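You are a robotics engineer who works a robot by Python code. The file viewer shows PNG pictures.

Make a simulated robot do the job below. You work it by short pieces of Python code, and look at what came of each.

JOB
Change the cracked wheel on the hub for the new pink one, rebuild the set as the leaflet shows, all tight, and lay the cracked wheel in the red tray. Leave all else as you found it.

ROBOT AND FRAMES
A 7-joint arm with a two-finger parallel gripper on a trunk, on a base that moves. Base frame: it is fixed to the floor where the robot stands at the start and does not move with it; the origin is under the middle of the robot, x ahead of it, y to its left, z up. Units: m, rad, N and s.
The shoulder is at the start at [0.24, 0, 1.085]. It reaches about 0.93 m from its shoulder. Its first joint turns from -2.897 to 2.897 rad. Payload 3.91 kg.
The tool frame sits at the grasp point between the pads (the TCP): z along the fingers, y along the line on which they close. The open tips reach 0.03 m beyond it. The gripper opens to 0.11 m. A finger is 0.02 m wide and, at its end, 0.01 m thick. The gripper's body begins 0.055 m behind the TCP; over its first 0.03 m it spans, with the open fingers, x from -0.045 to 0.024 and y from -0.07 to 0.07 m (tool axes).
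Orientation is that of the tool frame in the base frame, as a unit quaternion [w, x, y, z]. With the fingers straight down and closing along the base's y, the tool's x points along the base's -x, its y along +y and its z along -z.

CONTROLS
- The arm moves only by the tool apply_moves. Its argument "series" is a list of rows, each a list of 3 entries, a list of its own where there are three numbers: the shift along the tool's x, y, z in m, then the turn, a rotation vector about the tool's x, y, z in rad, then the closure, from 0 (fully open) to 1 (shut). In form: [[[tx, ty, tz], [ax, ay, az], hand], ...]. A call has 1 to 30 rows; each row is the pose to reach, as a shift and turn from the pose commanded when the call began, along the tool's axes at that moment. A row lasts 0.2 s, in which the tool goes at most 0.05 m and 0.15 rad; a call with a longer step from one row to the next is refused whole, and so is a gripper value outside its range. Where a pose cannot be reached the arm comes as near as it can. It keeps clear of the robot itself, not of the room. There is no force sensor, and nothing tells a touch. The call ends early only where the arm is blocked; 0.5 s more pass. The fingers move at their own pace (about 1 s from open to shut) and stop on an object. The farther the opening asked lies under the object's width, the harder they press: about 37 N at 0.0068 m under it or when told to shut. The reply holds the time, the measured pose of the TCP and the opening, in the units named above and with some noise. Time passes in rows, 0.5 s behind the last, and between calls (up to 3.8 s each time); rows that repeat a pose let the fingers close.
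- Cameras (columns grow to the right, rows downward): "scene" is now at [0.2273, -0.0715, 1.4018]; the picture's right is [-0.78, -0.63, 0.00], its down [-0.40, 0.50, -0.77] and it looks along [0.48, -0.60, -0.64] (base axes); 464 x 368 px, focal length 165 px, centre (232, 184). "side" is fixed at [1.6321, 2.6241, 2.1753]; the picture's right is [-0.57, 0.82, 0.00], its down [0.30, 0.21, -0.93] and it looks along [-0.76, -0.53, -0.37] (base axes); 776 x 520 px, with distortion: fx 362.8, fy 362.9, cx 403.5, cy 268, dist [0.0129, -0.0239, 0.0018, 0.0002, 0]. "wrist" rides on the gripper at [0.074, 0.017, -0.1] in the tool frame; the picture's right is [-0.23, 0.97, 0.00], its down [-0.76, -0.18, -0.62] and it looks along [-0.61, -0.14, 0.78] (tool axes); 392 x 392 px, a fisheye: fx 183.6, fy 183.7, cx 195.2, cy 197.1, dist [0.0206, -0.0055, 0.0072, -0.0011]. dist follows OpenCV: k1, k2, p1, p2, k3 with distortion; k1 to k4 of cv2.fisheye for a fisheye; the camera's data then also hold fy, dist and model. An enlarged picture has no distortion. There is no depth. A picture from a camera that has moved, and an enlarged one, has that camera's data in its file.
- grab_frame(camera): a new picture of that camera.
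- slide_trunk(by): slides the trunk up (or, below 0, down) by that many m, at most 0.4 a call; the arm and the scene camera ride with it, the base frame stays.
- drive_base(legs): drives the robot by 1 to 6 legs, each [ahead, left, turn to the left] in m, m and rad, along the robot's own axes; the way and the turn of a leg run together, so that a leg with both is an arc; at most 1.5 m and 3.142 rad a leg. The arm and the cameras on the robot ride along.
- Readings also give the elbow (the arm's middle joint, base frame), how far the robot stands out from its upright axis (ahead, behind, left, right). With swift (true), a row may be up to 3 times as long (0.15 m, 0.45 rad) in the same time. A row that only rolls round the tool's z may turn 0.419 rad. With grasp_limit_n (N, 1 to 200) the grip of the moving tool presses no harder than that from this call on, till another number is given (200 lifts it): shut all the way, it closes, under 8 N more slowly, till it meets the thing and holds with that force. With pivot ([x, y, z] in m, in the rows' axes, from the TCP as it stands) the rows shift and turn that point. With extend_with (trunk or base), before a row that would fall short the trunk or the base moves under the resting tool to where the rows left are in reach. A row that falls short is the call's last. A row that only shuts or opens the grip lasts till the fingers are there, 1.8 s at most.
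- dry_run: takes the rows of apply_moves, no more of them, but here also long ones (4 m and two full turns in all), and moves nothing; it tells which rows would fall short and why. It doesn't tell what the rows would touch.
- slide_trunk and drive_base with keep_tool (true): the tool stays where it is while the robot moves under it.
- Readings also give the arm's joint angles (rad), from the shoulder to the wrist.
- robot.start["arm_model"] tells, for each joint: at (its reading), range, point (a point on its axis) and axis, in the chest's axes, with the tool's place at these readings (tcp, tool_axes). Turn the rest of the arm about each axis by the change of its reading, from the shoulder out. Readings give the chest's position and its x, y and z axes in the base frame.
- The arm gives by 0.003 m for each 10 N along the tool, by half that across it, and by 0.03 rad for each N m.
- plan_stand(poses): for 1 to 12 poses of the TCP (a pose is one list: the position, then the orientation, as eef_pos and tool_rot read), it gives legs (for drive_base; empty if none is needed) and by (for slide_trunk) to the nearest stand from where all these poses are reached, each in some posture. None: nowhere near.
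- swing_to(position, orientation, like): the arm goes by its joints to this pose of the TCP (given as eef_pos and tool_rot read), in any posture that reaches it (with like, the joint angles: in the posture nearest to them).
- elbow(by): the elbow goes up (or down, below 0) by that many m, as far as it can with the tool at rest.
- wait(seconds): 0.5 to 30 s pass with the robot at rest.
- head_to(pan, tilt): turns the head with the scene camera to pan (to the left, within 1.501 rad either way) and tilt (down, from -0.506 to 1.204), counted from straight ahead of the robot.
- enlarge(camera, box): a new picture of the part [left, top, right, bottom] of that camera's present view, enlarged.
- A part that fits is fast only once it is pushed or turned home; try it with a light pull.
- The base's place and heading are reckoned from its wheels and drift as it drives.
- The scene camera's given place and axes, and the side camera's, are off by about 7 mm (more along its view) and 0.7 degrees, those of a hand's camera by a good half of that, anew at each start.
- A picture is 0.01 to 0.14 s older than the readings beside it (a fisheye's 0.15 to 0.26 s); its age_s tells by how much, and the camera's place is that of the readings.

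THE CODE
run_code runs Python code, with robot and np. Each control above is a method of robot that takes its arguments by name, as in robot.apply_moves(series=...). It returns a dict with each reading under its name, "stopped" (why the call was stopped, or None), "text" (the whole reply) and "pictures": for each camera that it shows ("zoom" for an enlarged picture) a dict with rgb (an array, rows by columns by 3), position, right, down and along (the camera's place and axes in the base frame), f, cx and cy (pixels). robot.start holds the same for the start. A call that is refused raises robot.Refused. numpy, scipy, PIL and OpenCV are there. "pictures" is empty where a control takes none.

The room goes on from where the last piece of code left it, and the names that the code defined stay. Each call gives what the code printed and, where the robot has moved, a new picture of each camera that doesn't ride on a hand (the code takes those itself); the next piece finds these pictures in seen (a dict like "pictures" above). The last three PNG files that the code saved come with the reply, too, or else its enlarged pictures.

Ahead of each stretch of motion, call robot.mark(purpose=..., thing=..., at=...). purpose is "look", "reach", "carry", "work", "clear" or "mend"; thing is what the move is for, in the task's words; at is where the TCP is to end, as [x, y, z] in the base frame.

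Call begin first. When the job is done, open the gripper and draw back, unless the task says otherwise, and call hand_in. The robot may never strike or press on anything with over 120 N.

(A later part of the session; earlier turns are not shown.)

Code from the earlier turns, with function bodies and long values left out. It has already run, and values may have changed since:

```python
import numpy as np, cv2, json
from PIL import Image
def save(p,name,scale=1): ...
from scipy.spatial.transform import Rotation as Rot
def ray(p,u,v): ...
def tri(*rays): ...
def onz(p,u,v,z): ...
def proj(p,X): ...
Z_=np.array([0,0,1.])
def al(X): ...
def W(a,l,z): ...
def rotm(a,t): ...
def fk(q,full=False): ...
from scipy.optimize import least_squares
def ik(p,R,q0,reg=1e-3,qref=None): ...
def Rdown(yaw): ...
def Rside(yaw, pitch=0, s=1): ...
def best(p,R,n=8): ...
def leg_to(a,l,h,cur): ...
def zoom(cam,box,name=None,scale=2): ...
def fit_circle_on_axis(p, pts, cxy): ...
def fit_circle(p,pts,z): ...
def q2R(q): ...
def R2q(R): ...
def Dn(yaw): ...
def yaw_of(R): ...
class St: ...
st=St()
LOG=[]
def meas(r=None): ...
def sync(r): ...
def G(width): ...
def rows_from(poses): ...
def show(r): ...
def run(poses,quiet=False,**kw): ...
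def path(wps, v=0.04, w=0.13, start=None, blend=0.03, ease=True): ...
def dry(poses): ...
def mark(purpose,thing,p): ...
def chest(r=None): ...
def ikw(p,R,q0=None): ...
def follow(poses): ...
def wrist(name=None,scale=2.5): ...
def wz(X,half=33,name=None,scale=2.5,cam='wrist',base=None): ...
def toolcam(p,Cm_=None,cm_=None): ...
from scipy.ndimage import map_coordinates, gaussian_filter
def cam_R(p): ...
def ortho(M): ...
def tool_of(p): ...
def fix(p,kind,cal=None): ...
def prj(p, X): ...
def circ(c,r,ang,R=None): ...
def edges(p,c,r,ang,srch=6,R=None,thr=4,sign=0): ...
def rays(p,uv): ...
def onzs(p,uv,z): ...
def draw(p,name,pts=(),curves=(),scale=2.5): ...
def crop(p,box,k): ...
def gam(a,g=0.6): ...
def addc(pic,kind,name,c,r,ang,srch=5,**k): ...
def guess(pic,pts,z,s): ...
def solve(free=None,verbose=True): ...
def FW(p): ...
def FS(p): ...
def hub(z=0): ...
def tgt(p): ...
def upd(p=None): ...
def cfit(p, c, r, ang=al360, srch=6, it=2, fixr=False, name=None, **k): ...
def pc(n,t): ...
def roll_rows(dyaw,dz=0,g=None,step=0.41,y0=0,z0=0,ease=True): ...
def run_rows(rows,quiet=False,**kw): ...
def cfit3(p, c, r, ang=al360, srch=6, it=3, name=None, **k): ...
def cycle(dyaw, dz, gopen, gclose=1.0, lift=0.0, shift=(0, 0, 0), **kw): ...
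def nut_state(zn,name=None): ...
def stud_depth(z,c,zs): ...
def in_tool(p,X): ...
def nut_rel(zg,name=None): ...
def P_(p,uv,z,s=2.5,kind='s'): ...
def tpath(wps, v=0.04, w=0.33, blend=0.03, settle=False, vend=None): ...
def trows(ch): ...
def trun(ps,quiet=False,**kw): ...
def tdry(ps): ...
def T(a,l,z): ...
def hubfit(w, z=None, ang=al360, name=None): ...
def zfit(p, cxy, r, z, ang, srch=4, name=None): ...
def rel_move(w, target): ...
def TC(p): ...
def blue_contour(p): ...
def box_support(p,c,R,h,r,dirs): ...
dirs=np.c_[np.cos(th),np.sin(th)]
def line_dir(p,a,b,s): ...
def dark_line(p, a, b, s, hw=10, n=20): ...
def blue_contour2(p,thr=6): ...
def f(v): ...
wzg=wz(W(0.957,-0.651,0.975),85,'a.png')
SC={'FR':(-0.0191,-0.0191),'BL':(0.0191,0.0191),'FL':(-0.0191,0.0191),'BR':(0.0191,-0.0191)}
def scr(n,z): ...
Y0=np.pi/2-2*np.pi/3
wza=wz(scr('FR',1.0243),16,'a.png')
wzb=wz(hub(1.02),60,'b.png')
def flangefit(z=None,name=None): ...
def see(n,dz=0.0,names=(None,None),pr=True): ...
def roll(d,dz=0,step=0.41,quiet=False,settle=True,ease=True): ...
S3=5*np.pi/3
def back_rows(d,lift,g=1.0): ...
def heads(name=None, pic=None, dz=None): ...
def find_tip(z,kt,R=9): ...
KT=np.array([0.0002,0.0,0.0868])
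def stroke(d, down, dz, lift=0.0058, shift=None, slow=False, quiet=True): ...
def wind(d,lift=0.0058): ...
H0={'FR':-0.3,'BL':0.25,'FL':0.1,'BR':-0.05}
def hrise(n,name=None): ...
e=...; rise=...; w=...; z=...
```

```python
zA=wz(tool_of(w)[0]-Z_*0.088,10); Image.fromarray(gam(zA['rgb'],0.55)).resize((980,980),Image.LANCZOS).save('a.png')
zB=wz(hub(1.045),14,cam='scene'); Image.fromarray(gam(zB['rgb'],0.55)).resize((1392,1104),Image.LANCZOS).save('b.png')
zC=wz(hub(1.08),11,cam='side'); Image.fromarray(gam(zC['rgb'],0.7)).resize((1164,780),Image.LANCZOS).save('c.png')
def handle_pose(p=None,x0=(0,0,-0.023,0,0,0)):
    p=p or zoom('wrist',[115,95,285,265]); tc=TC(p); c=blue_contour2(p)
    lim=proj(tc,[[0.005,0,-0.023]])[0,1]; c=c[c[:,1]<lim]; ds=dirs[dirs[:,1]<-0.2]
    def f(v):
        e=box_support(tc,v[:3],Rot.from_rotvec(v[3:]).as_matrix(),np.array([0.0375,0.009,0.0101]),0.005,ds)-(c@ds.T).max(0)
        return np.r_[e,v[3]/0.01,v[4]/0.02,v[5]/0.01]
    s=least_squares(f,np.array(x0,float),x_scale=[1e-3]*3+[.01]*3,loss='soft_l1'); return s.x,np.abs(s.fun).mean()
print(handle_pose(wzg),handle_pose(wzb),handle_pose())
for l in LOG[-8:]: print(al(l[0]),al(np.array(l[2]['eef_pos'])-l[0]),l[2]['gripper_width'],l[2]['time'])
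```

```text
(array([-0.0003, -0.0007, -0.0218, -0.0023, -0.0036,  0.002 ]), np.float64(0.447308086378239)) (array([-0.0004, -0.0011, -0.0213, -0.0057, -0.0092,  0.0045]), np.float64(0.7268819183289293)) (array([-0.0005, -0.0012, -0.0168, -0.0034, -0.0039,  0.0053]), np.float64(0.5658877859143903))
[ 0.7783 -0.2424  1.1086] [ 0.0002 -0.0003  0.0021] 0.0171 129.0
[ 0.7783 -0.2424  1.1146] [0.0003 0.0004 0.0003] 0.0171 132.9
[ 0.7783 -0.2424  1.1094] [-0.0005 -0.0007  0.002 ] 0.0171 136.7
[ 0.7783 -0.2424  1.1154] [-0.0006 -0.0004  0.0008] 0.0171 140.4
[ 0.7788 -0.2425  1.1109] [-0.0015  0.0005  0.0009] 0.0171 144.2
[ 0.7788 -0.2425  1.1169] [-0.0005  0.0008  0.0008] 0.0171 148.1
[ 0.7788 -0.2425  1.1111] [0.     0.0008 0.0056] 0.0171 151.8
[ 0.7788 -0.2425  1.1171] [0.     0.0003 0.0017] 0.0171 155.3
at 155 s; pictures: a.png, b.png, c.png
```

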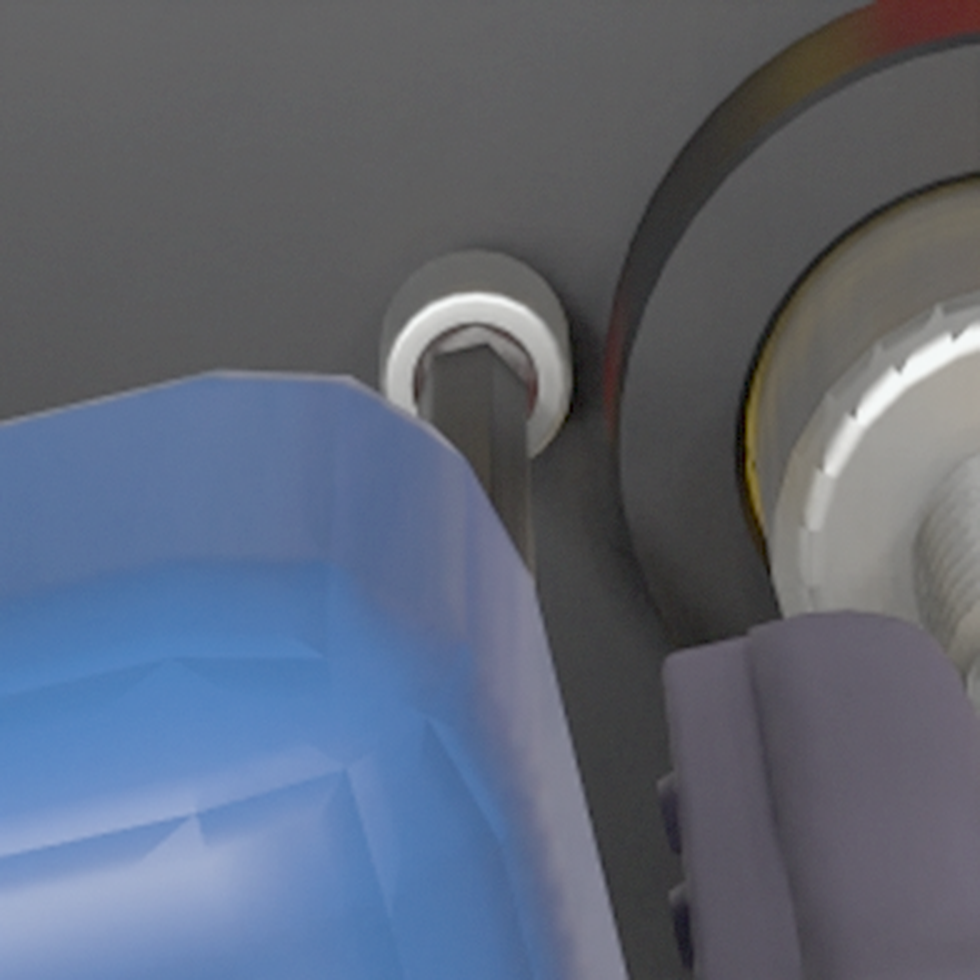

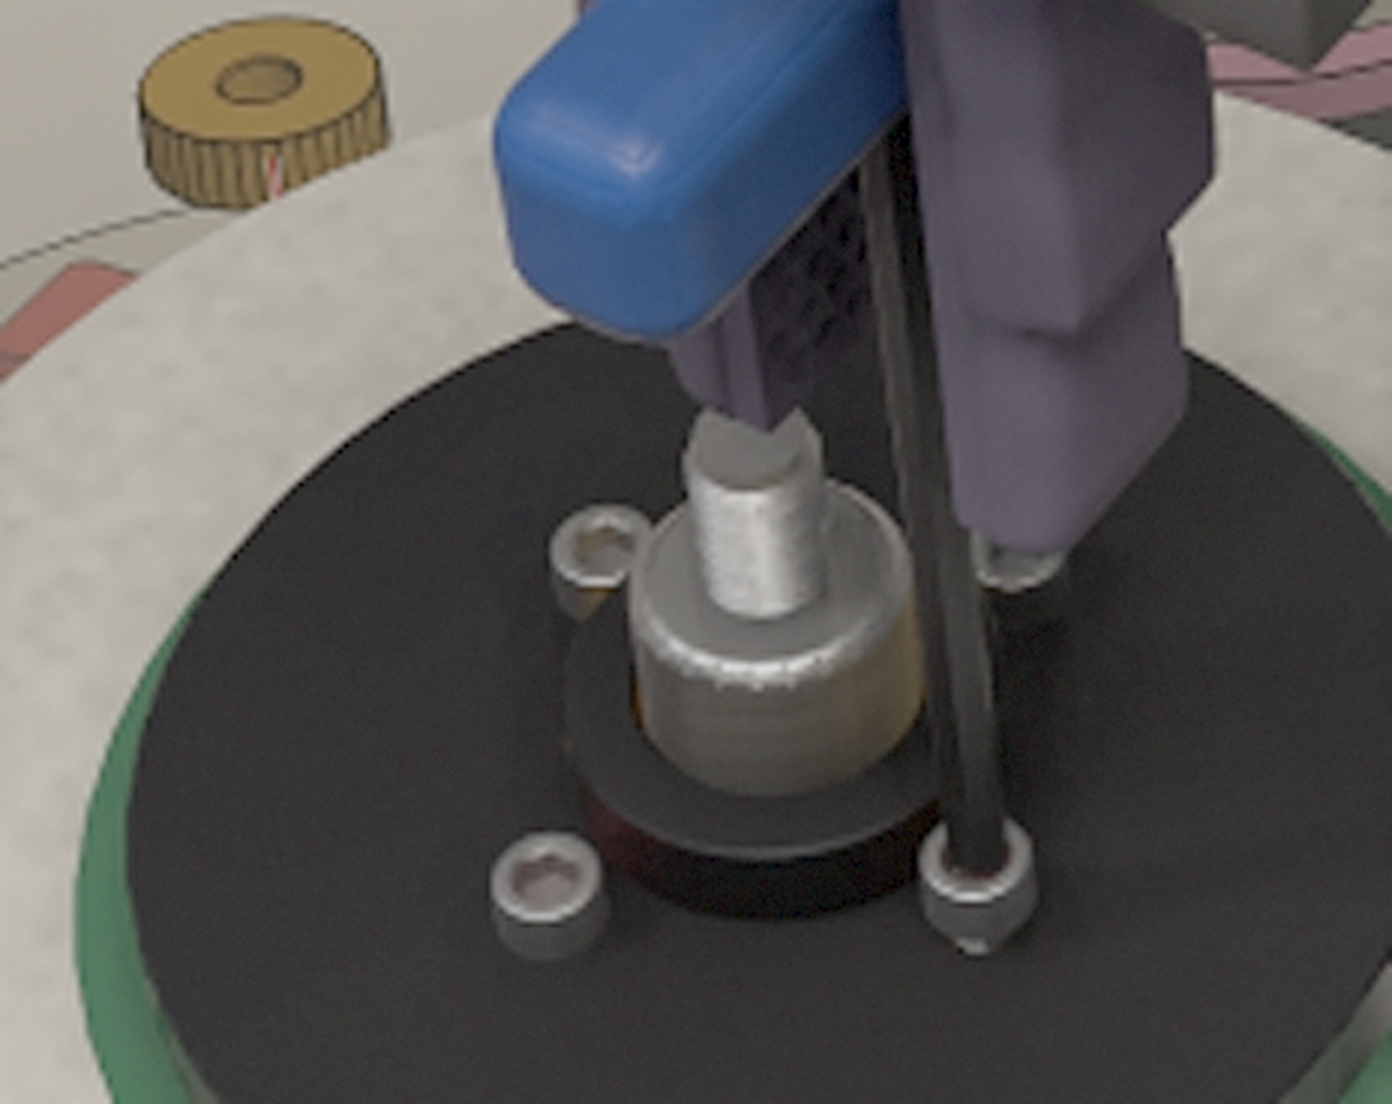

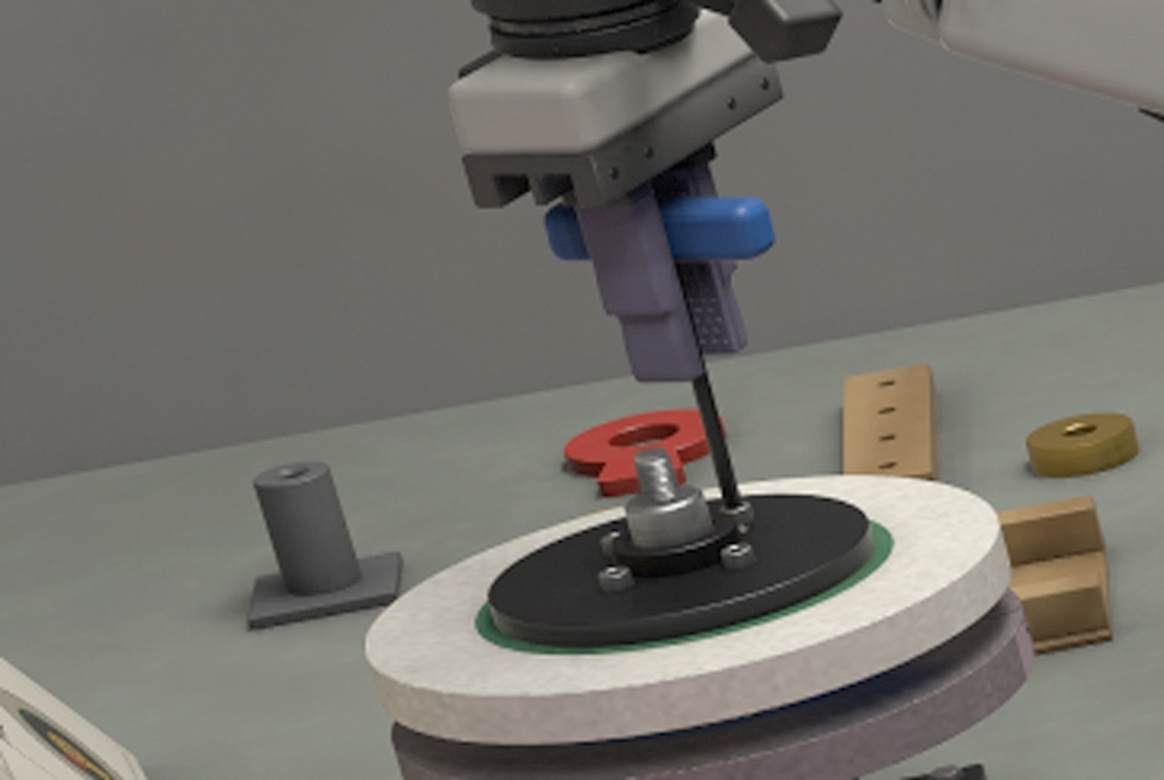

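```python
KT=np.array([0.0002,0.0,0.0904])
HBOX=[150,120,200,170]
def corner():
    p=zoom('wrist',HBOX); c=blue_contour2(p); d=np.array([[np.sin(a),-np.cos(a)] for a in np.radians([-14,0,20,45])]); return (c@d.T).max(0),p
C0,pC=corner(); print(C0); save(pC,'a.png',2)
r=stroke(S3,0.0022,0.0002,quiet=False)
print(corner()[0]-C0, hrise('FR'))
r=trun([(st.p+Z_*0.003,st.yaw,1),(st.p+Z_*0.007,st.yaw,1),(st.p+Z_*0.012,st.yaw,1),(st.p+Z_*0.012,st.yaw,1)])
print(corner()[0]-C0, hrise('FR','b.png'))
e,em,z,w=see('FR',0.0035,('c.png',None))
```

```text
[-209.0848 -154.125   -44.1885  112.2532]
t 159.1 stop None | alz [ 0.7774 -0.2425  1.1149] yaw -1.575 err mm [-1.5 -0.  -0.2] rot [ 0.001 -0.003 -0.004] w 0.0171 
   q [-1.304, 1.908, 1.304, 2.126, 1.147, 1.606, -2.438] elb [0.52 0.01 1.29] trunk [-0.68, 0.002]
[-1.0815 -0.5    -0.5769 -1.7678] (np.float64(0.0039), {'FR': (np.float64(3.6), 112), 'BL': (np.float64(0.1), 64), 'FL': (np.float64(-0.1), 91), 'BR': (np.float64(-0.3), 21)})
t 160.1 stop None | alz [ 0.778 -0.242  1.129] yaw -1.575 err mm [-0.8  0.5  1.9] rot [ 0.001 -0.003 -0.004] w 0.0171 
   q [-1.306, 1.923, 1.279, 2.108, 1.122, 1.623, -2.433] elb [0.52 0.01 1.3 ] trunk [-0.68, 0.002]
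[-1.1289 -1.     -0.5977 -1.9445] (np.float64(0.0040999999999999995), {'FR': (np.float64(3.8), 93), 'BL': (np.float64(0.15), 65), 'FL': (np.float64(0.1), 92), 'BR': (np.float64(0.05), 51)})
FR socket-tip mm [-0.43 -1.06 -8.14] model [-0.92 -1.17 -8.14] rise? 2.9 fit 0.02/34 white [ 0.7981 -0.2248  1.0113] tool-cmd [ 0.8 -0.1  2.1] tilt [-0.0029 -0.0034 -0.004 ]
at 160 s; pictures: scene, side, a.png, b.png, c.png
```

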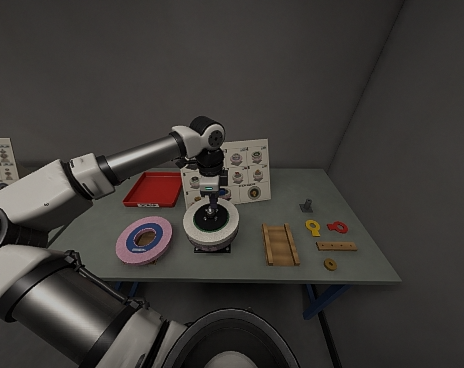

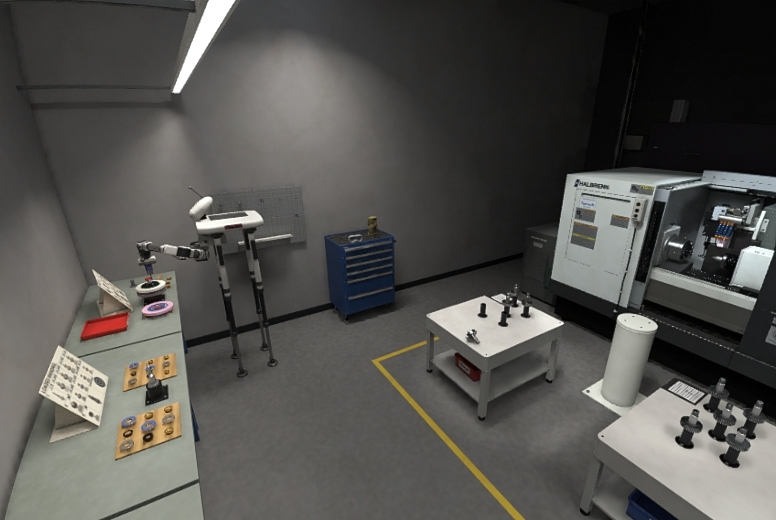

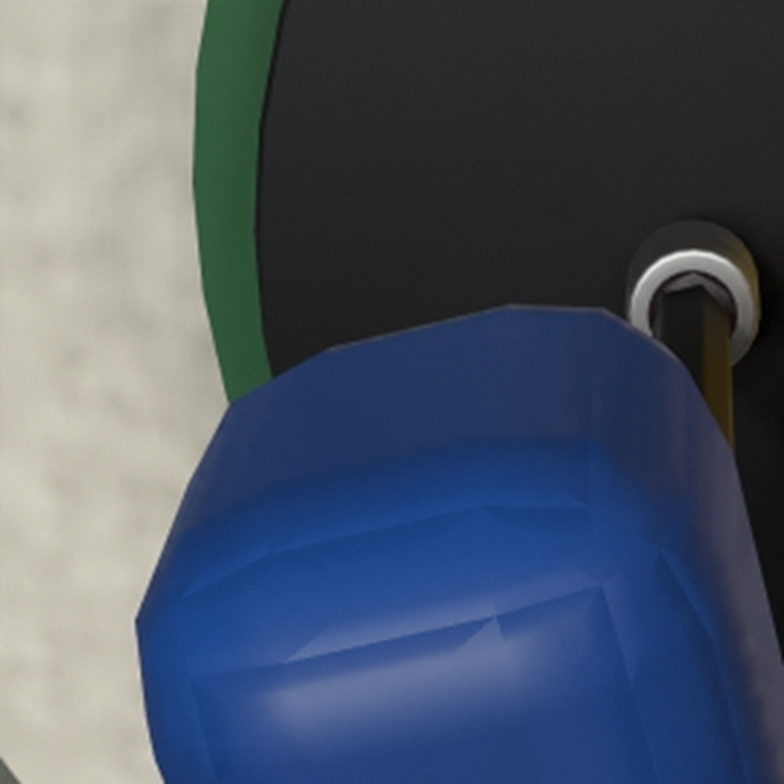

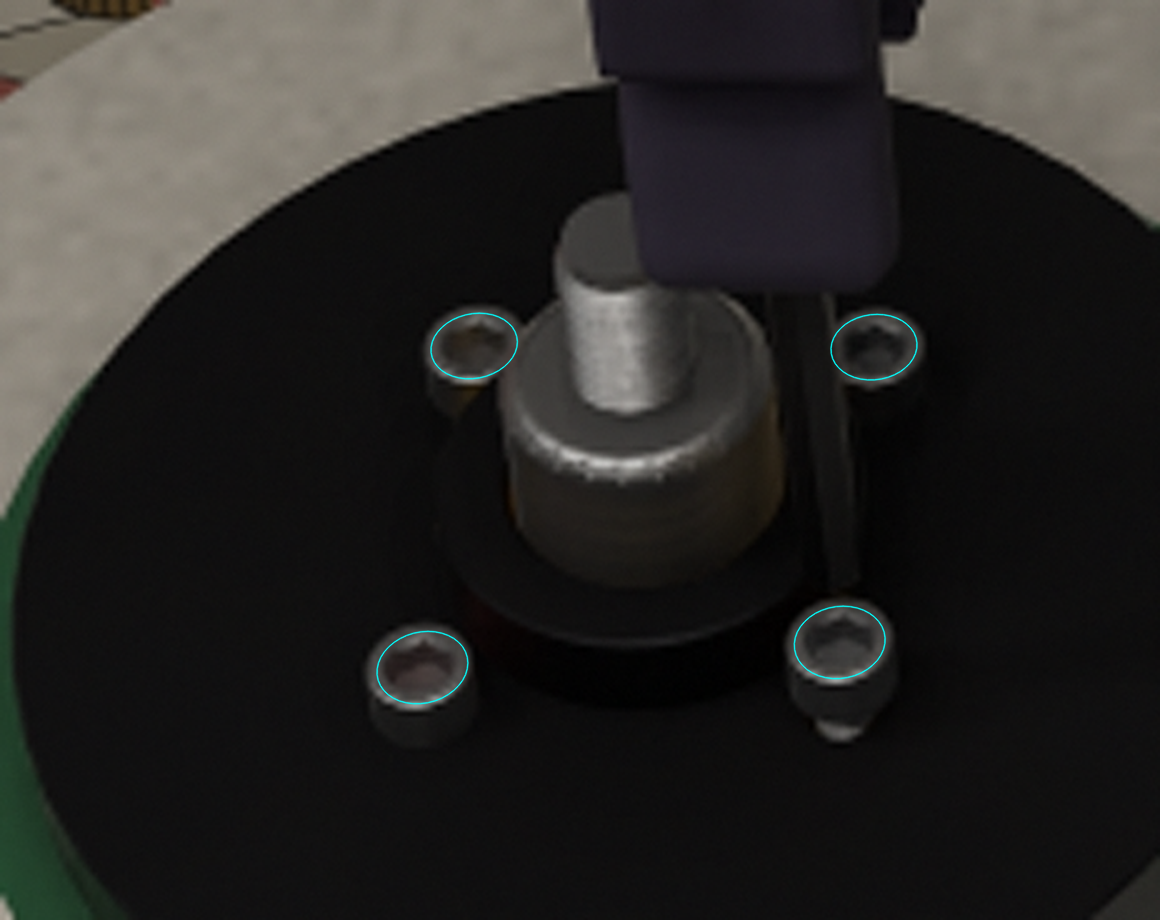

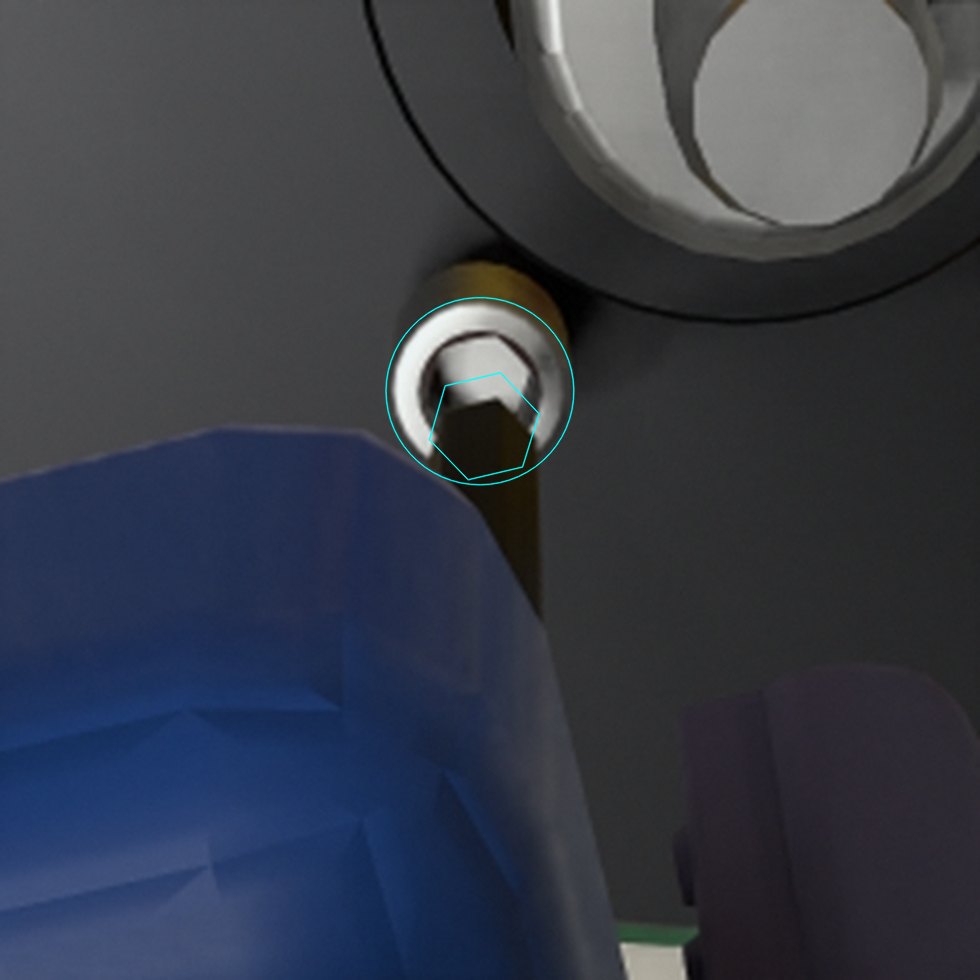

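```python
KT=np.array([-0.0011,0.0,0.0905])
rows=roll_rows(-S3,-0.005,1.0,step=0.415); rows.append(rows[-1]); r=run_rows(rows,quiet=True); st.yaw-=S3
e,em,z,w=see('FR',0.004,('a.png',None)); print(find_tip(z,KT),corner()[0]-C0,hrise('FR'),al(st.p))
r=stroke(S3,0.0068,0.0004,shift=np.clip(e*[1,1,0]*0.6,-0.001,0.001),quiet=False)
print(corner()[0]-C0, hrise('FR'))
r=trun([(st.p+Z_*0.003,st.yaw,1),(st.p+Z_*0.007,st.yaw,1),(st.p+Z_*0.012,st.yaw,1),(st.p+Z_*0.012,st.yaw,1)])
print(corner()[0]-C0, hrise('FR','b.png'))
e,em,z,w=see('FR',0.004,('c.png',None))
```

```text
FR socket-tip mm [-0.66  0.18 -3.87] model [-0.6   0.36 -3.87] rise? 4.2 fit 0.01/34 white [ 0.7998 -0.2239  1.0104] tool-cmd [ 1.1 -0.   2.4] tilt [-0.0034 -0.0045  0.0019]
(array([-0.0012, -0.0003,  0.0905]), np.float64(0.0673392583252057)) [ 0.0605  0.      0.     -0.7071] (np.float64(0.00405), {'FR': (np.float64(3.75), 118), 'BL': (np.float64(0.2), 78), 'FL': (np.float64(-0.0), 115), 'BR': (np.float64(-0.1), 50)}) [ 0.7788 -0.2425  1.1221]
t 167.4 stop None | alz [ 0.7785 -0.2427  1.1165] yaw -1.573 err mm [ 0.1 -0.3  0.8] rot [ 0.003 -0.002 -0.002] w 0.0171 
   q [-1.312, 1.941, 1.319, 2.126, 1.129, 1.576, -2.428] elb [0.52 0.01 1.3 ] trunk [-0.68, 0.002]
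[-1.2629 -0.75   -0.2349 -1.4142] (np.float64(0.00405), {'FR': (np.float64(3.75), 108), 'BL': (np.float64(0.15), 62), 'FL': (np.float64(0.1), 91), 'BR': (np.float64(-0.65), 24)})
t 168.5 stop None | alz [ 0.78   -0.2433  1.1298] yaw -1.576 err mm [ 1.5 -0.9  2.1] rot [ 0.002 -0.004 -0.005] w 0.0171 
   q [-1.311, 1.957, 1.297, 2.107, 1.105, 1.595, -2.417] elb [0.52 0.01 1.31] trunk [-0.68, 0.002]
[-1.1998 -1.     -0.8326 -1.9445] (np.float64(0.0038499999999999997), {'FR': (np.float64(3.55), 92), 'BL': (np.float64(0.15), 66), 'FL': (np.float64(0.1), 91), 'BR': (np.float64(0.05), 44)})
FR socket-tip mm [-1.37  1.4  -9.71] model [-1.68  1.07 -9.71] rise? 3.0 fit 0.01/34 white [ 0.7984 -0.2245  1.009 ] tool-cmd [ 2.4 -1.3  1.3] tilt [ 0.0011 -0.0018 -0.0041]
at 169 s; pictures: scene, side, a.png, b.png, c.png
```

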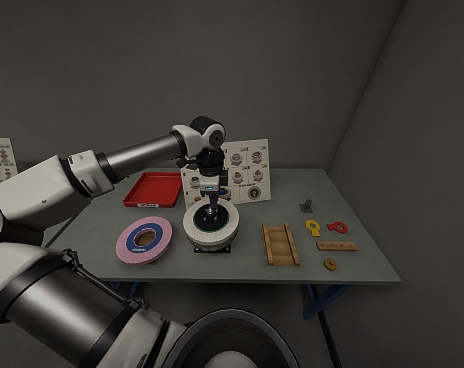

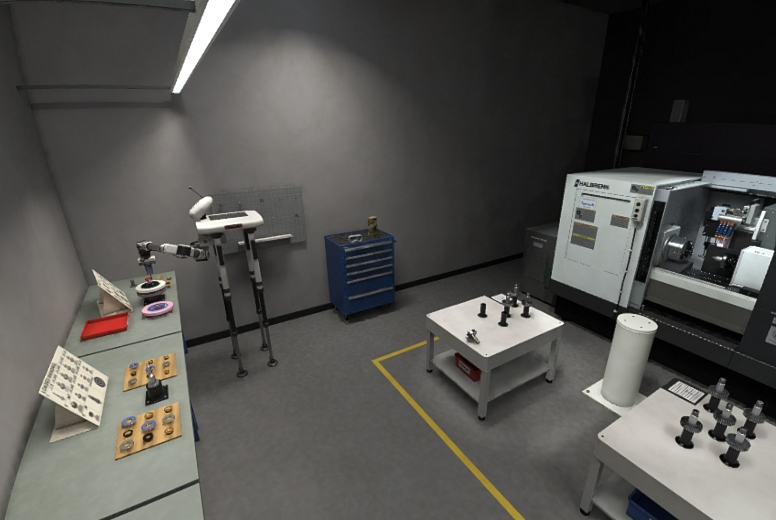

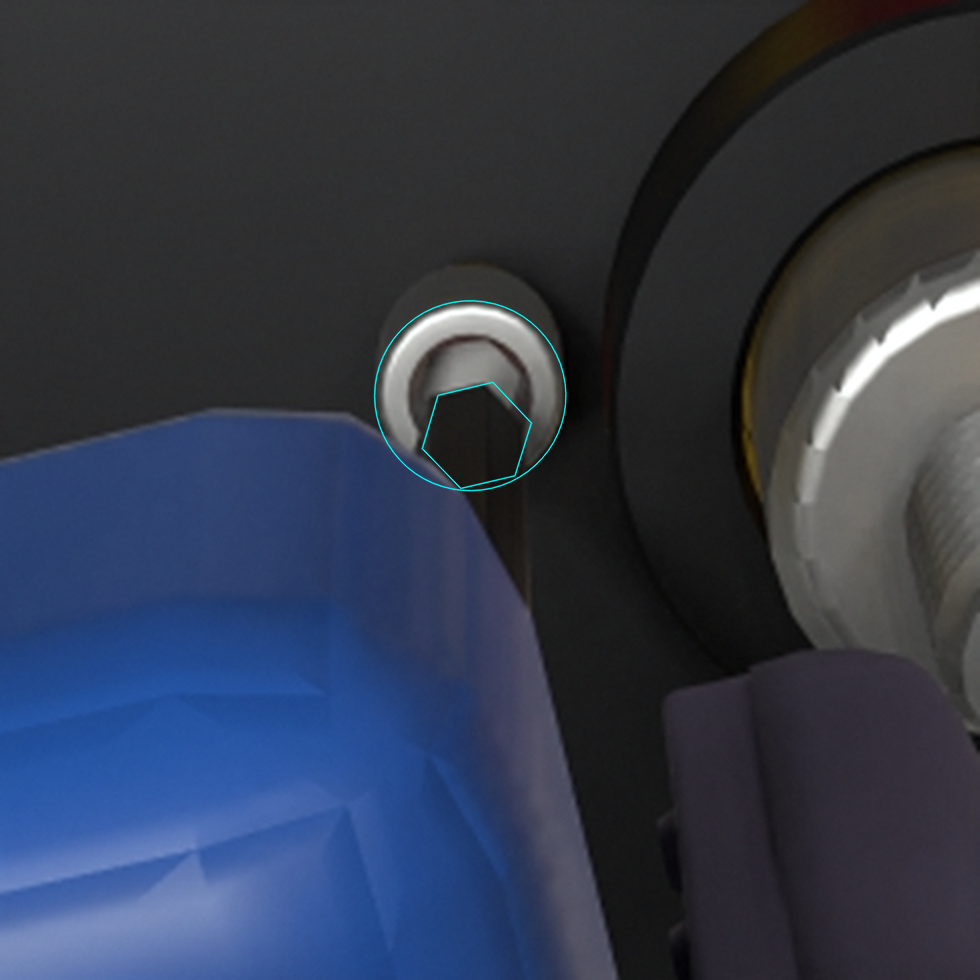

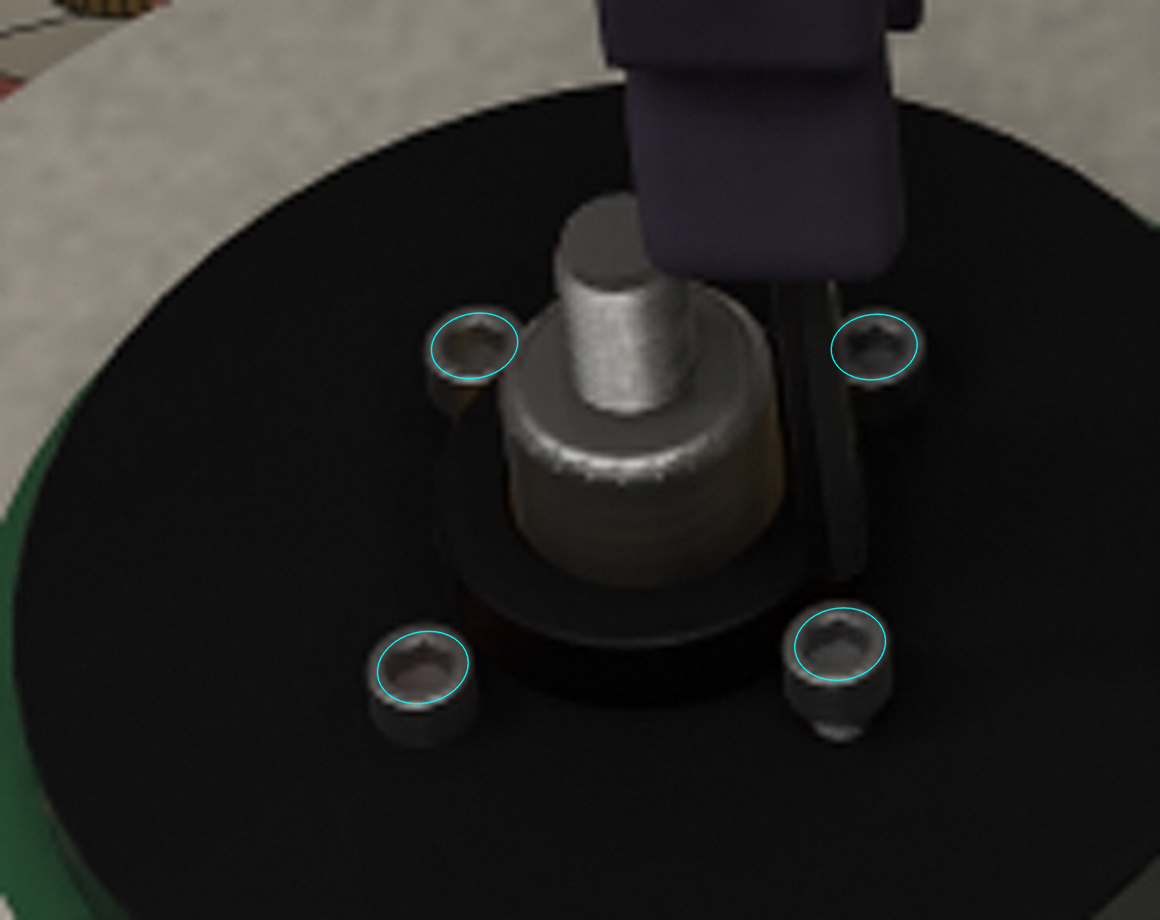

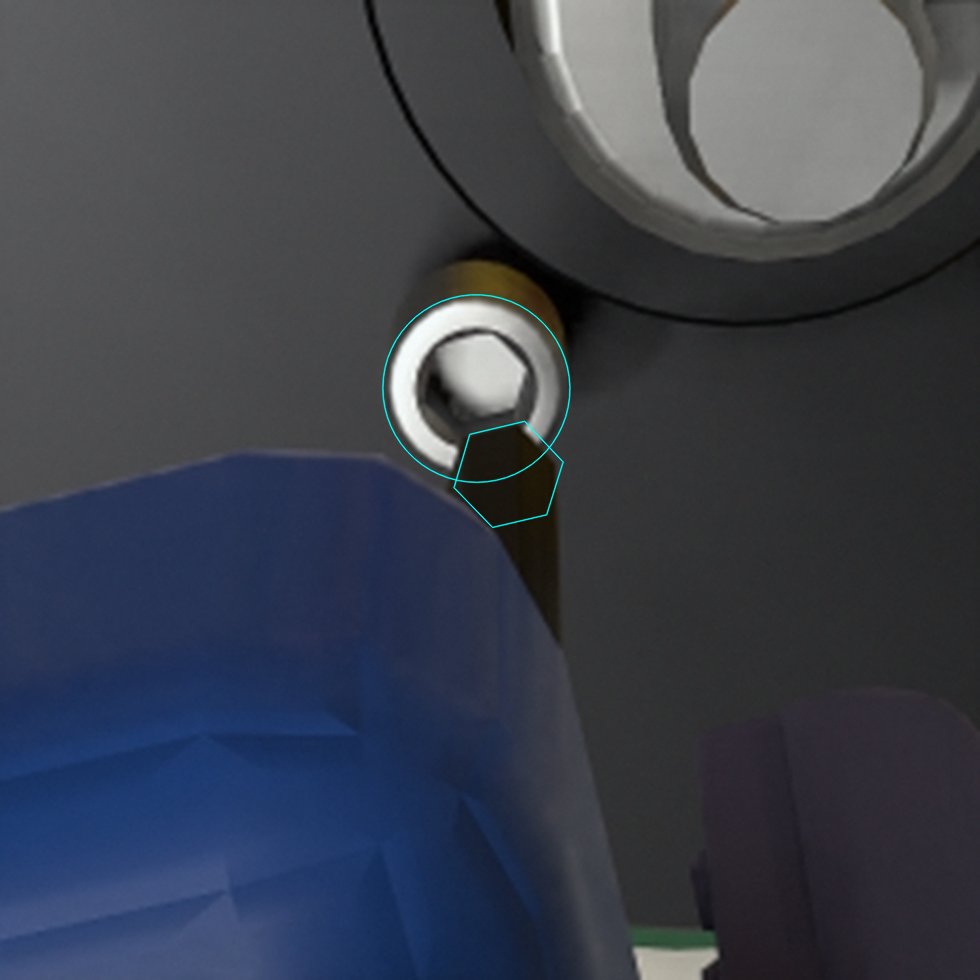

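```python
KT=np.array([-0.0012,-0.0002,0.0905]); C0=corner()[0]
FRc=np.array([0.7784,-0.2424])
def key_at(n,z): return W(FRc[0]+SC[n][0]+0.0191,FRc[1]+SC[n][1]+0.0191,z)
ZK=1.1139   # commanded height at which the tip is level with a seated head
def to_screw(frm,n,yaw,zh,ztrav=1.128):
    d=yaw-st.yaw; slow=np.sign(d)*min(abs(d),0.65); fast=d-slow
    rows=[]; lift=ztrav-st.p[2]
    if lift>0.002: rows=[[[0,0,-0.004],[0,0,0],1.0],[[0,0,-float(min(lift,0.009))],[0,0,0],1.0]]; l0=min(lift,0.009)
    else: l0=0
    n_=int(np.ceil(abs(fast)/0.41)); 
    if n_: rows+=[[[0,0,float(-(l0+(lift-l0)*min(1,3*(i+1)/n_)))],[0,0,float(-fast*(i+1)/n_)],1.0] for i in range(n_)]
    a=key_at(frm,ztrav); b=key_at(n,ztrav); cen=W(FRc[0]+0.0191,FRc[1]+0.0191,ztrav); m=(a+b)/2; m=cen+(m-cen)/np.linalg.norm(m-cen)*0.029
    pts=[st.p*[1,1,0]+Z_*ztrav+(m-a)*0.35,m-(b-a)*0.1,m+(b-m)*0.55,b-Z_*(ztrav-zh)*0.3,b-Z_*(ztrav-zh)*0.8,b-Z_*(ztrav-zh),b-Z_*(ztrav-zh)]
    ys=[0.22,0.44,0.66,0.86,1,1,1]
    rows+=[[[float(v) for v in st.R.T@(p-st.p)],[0,0,float(-(fast+slow*y))],1.0] for p,y in zip(pts,ys)]
    r=run_rows(rows); assert not r['stopped']; st.yaw=yaw; return r
mark('work','front left screw',key_at('FL',ZK))
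to_screw('FR','FL',Y0,ZK+0.004)
e,em,z,w=see('FL',0,('a.png','b.png')); print(find_tip(z,KT),corner()[0]-C0,heads())
```

```text
t 172.5 stop None | alz [ 0.7784 -0.2038  1.1188] yaw -0.527 err mm [0.  0.4 0.9] rot [ 0.004 -0.    -0.004] w 0.0171 
   q [-1.323, 1.728, 1.215, 2.096, 1.251, 1.792, 2.836] elb [0.52 0.03 1.23] trunk [-0.68, 0.002]
FL socket-tip mm [-0.77  0.34 -4.16] model [-0.65  0.32 -4.16] rise? -0.3 fit 0.01/34 white [ 0.7985 -0.2237  1.0092] tool-cmd [ 0.6 -0.   1.7] tilt [ 0.0006 -0.0012 -0.0023]
(array([-0.0013, -0.0003,  0.0905]), np.float64(0.025002479990670592)) [0.6542 0.5    0.342  1.4142] {'FR': (np.float64(3.6), 115), 'BL': (np.float64(0.2), 59), 'FL': (np.float64(0.1), 114), 'BR': (np.float64(-0.05), 88)}
at 173 s; pictures: scene, side, a.png, b.png
```

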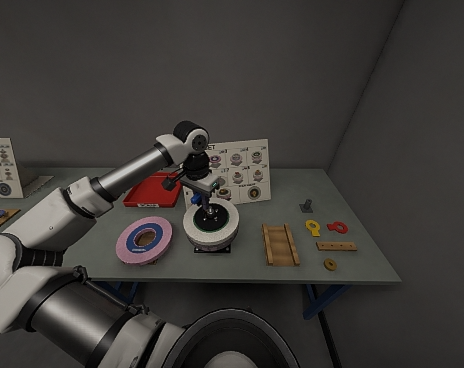

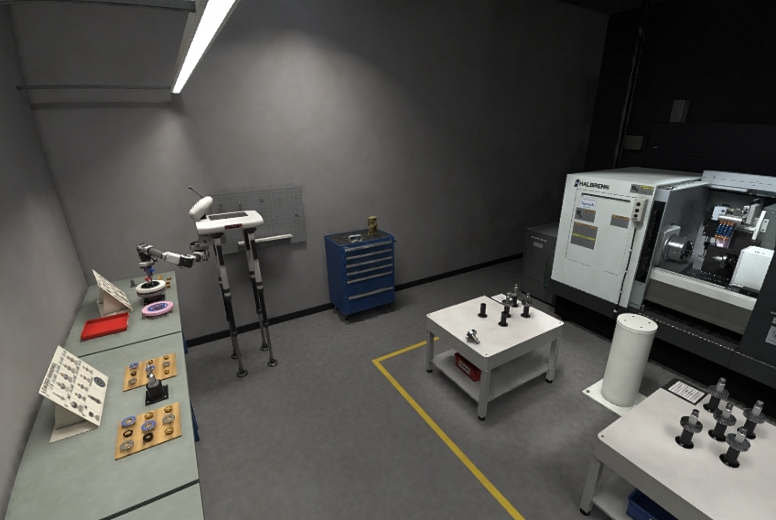

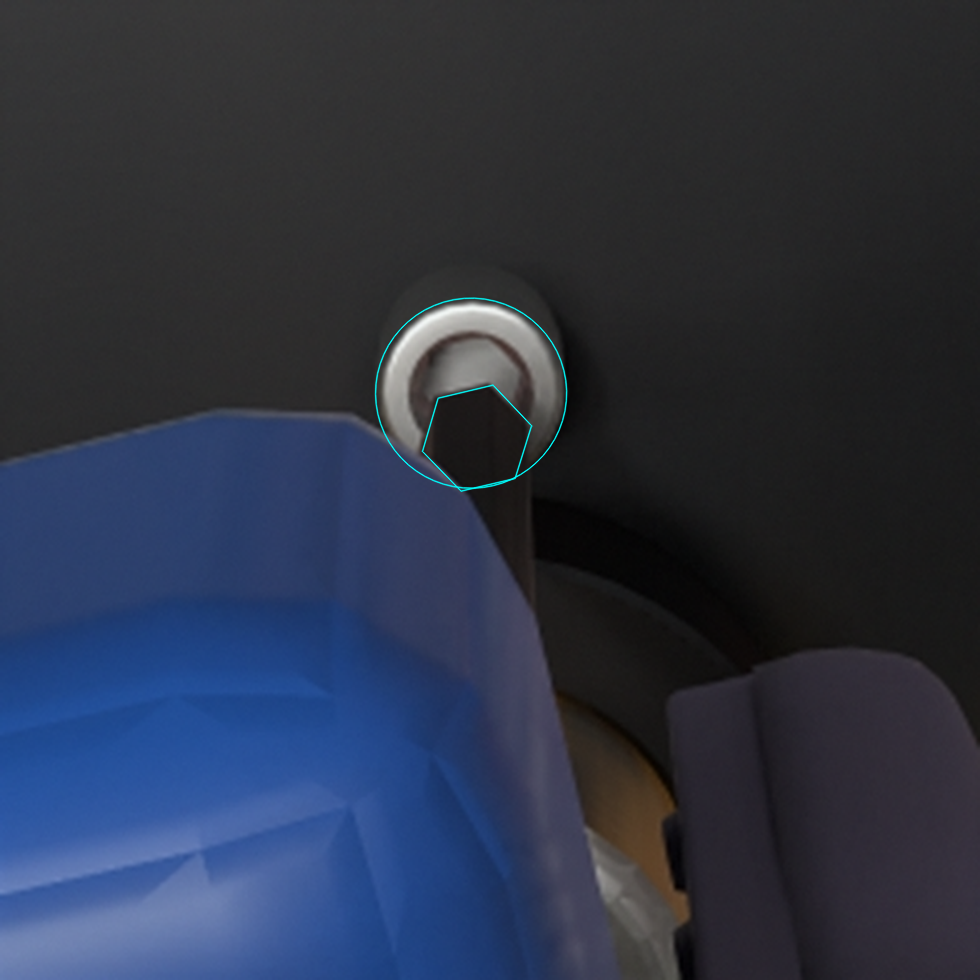

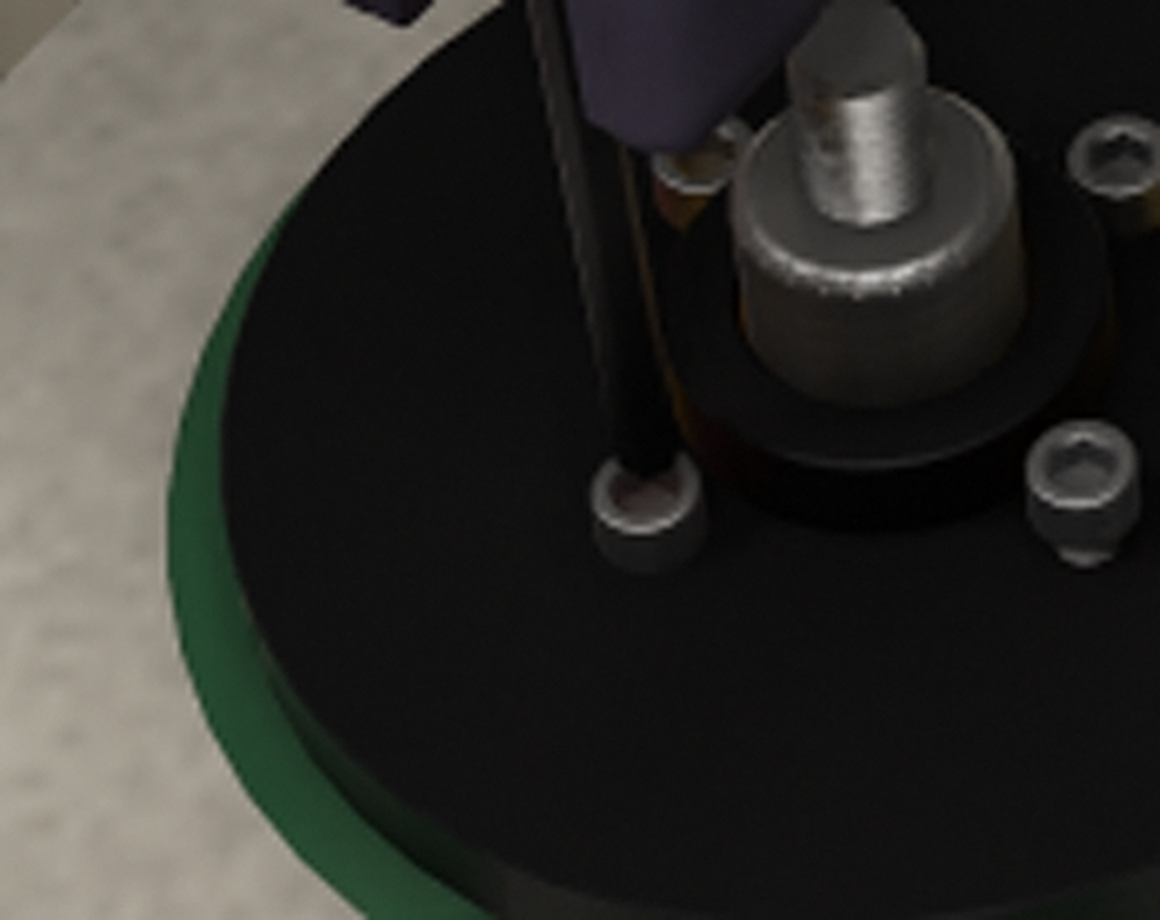

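```python
def back_rows(d,lift,g=1.0):
    s=np.sign(d)
    rows=[[[0,0,-lift*0.35],[0,0,-s*0.015],g],[[0,0,-lift*0.8],[0,0,-s*0.02],g],[[0,0,-lift],[0,0,-s*0.06],g]]
    rows+=roll_rows(d-s*0.06,0,g,y0=s*0.06,z0=lift,step=0.415)
    return rows
def undo(n,e,rise=0.0,first=True):
    global C0
    for k in range(7):
        last_=rise>0.0030
        d=5.6 if last_ else S3
        r=stroke(d,st.p[2]-(ZK+rise-0.003),0.0008,shift=np.clip(e*[1,1,0]*0.75,-0.0012,0.0012),slow=(k==0 and first))
        if r['stopped']: return False
        zerr=al(np.array(r['eef_pos'])-st.p)[2]
        if last_:
            nr,h=hrise(n,'c.png'); print(n,'last stroke: rise %.2f'%(nr*1000),'zerr %.1f'%(zerr*1000),h,corner()[0]-C0); return True
        r=wind(-S3,0.0068)
        if r['stopped']: return False
        nr,h=hrise(n,'c.png'); slip=corner()[0]-C0
        print(n,k,'rise %.2f'%(nr*1000),'zerr %.1f'%(zerr*1000),'slip',slip.round(1),r['gripper_width'],r['time'])
        ok=-0.0003<nr-rise<0.0013
        rise=nr if ok else rise+0.0008
        e,em,z,w=see(n,rise,('a.png',None))
        if abs(slip).max()>6 or not ok or np.linalg.norm(e[:2])>0.0025: print('check'); st.rise=rise; st.e=e; return False
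print(undo('FL',e))
```

```text
FL 0 rise 0.75 zerr 1.3 slip [0.4 0.5 0.1 1.8] 0.0171 180.4
FL socket-tip mm [ 0.32  0.48 -3.86] model [ 0.24  0.23 -3.86] rise? 0.5 fit 0.01/34 white [ 0.7977 -0.223   1.0094] tool-cmd [-0.3  0.7  1.8] tilt [-0.0006  0.001  -0.0043]
FL 1 rise 1.65 zerr 2.6 slip [0.2 0.2 0.  2.1] 0.0171 188.0
FL socket-tip mm [ 0.34  0.25 -3.7 ] model [ 0.15 -0.1  -3.7 ] rise? 1.4 fit 0.01/34 white [ 0.7993 -0.2244  1.0098] tool-cmd [ 0.7 -0.4  2.2] tilt [-0.0048 -0.0032 -0.0021]
FL 2 rise 2.30 zerr 2.1 slip [0.4 0.2 0.  1.2] 0.0171 195.7
FL socket-tip mm [-0.2  -0.8  -3.26] model [-0.19 -0.97 -3.26] rise? 2.0 fit 0.01/34 white [ 0.7998 -0.2239  1.0097] tool-cmd [1.3 0.5 1.4] tilt [-0.0023 -0.0037 -0.0012]
FL 3 rise 3.20 zerr 4.1 slip [ 0.   0.  -0.1  1.9] 0.0171 203.2
FL socket-tip mm [ 0.09 -0.28 -3.28] model [ 0.14 -0.24 -3.28] rise? 3.2 fit 0.01/34 white [ 0.7991 -0.2239  1.0093] tool-cmd [0.8 0.1 1.3] tilt [0.0018 0.0001 0.002 ]
FL last stroke: rise 4.20 zerr 3.0 {'FR': (np.float64(3.55), 96), 'BL': (np.float64(0.3), 40), 'FL': (np.float64(4.3), 117), 'BR': (np.float64(-0.05), 75)} [-0.6757 -0.5    -0.171   0.1768]
True
at 207 s; pictures: scene, side, a.png, c.png
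```

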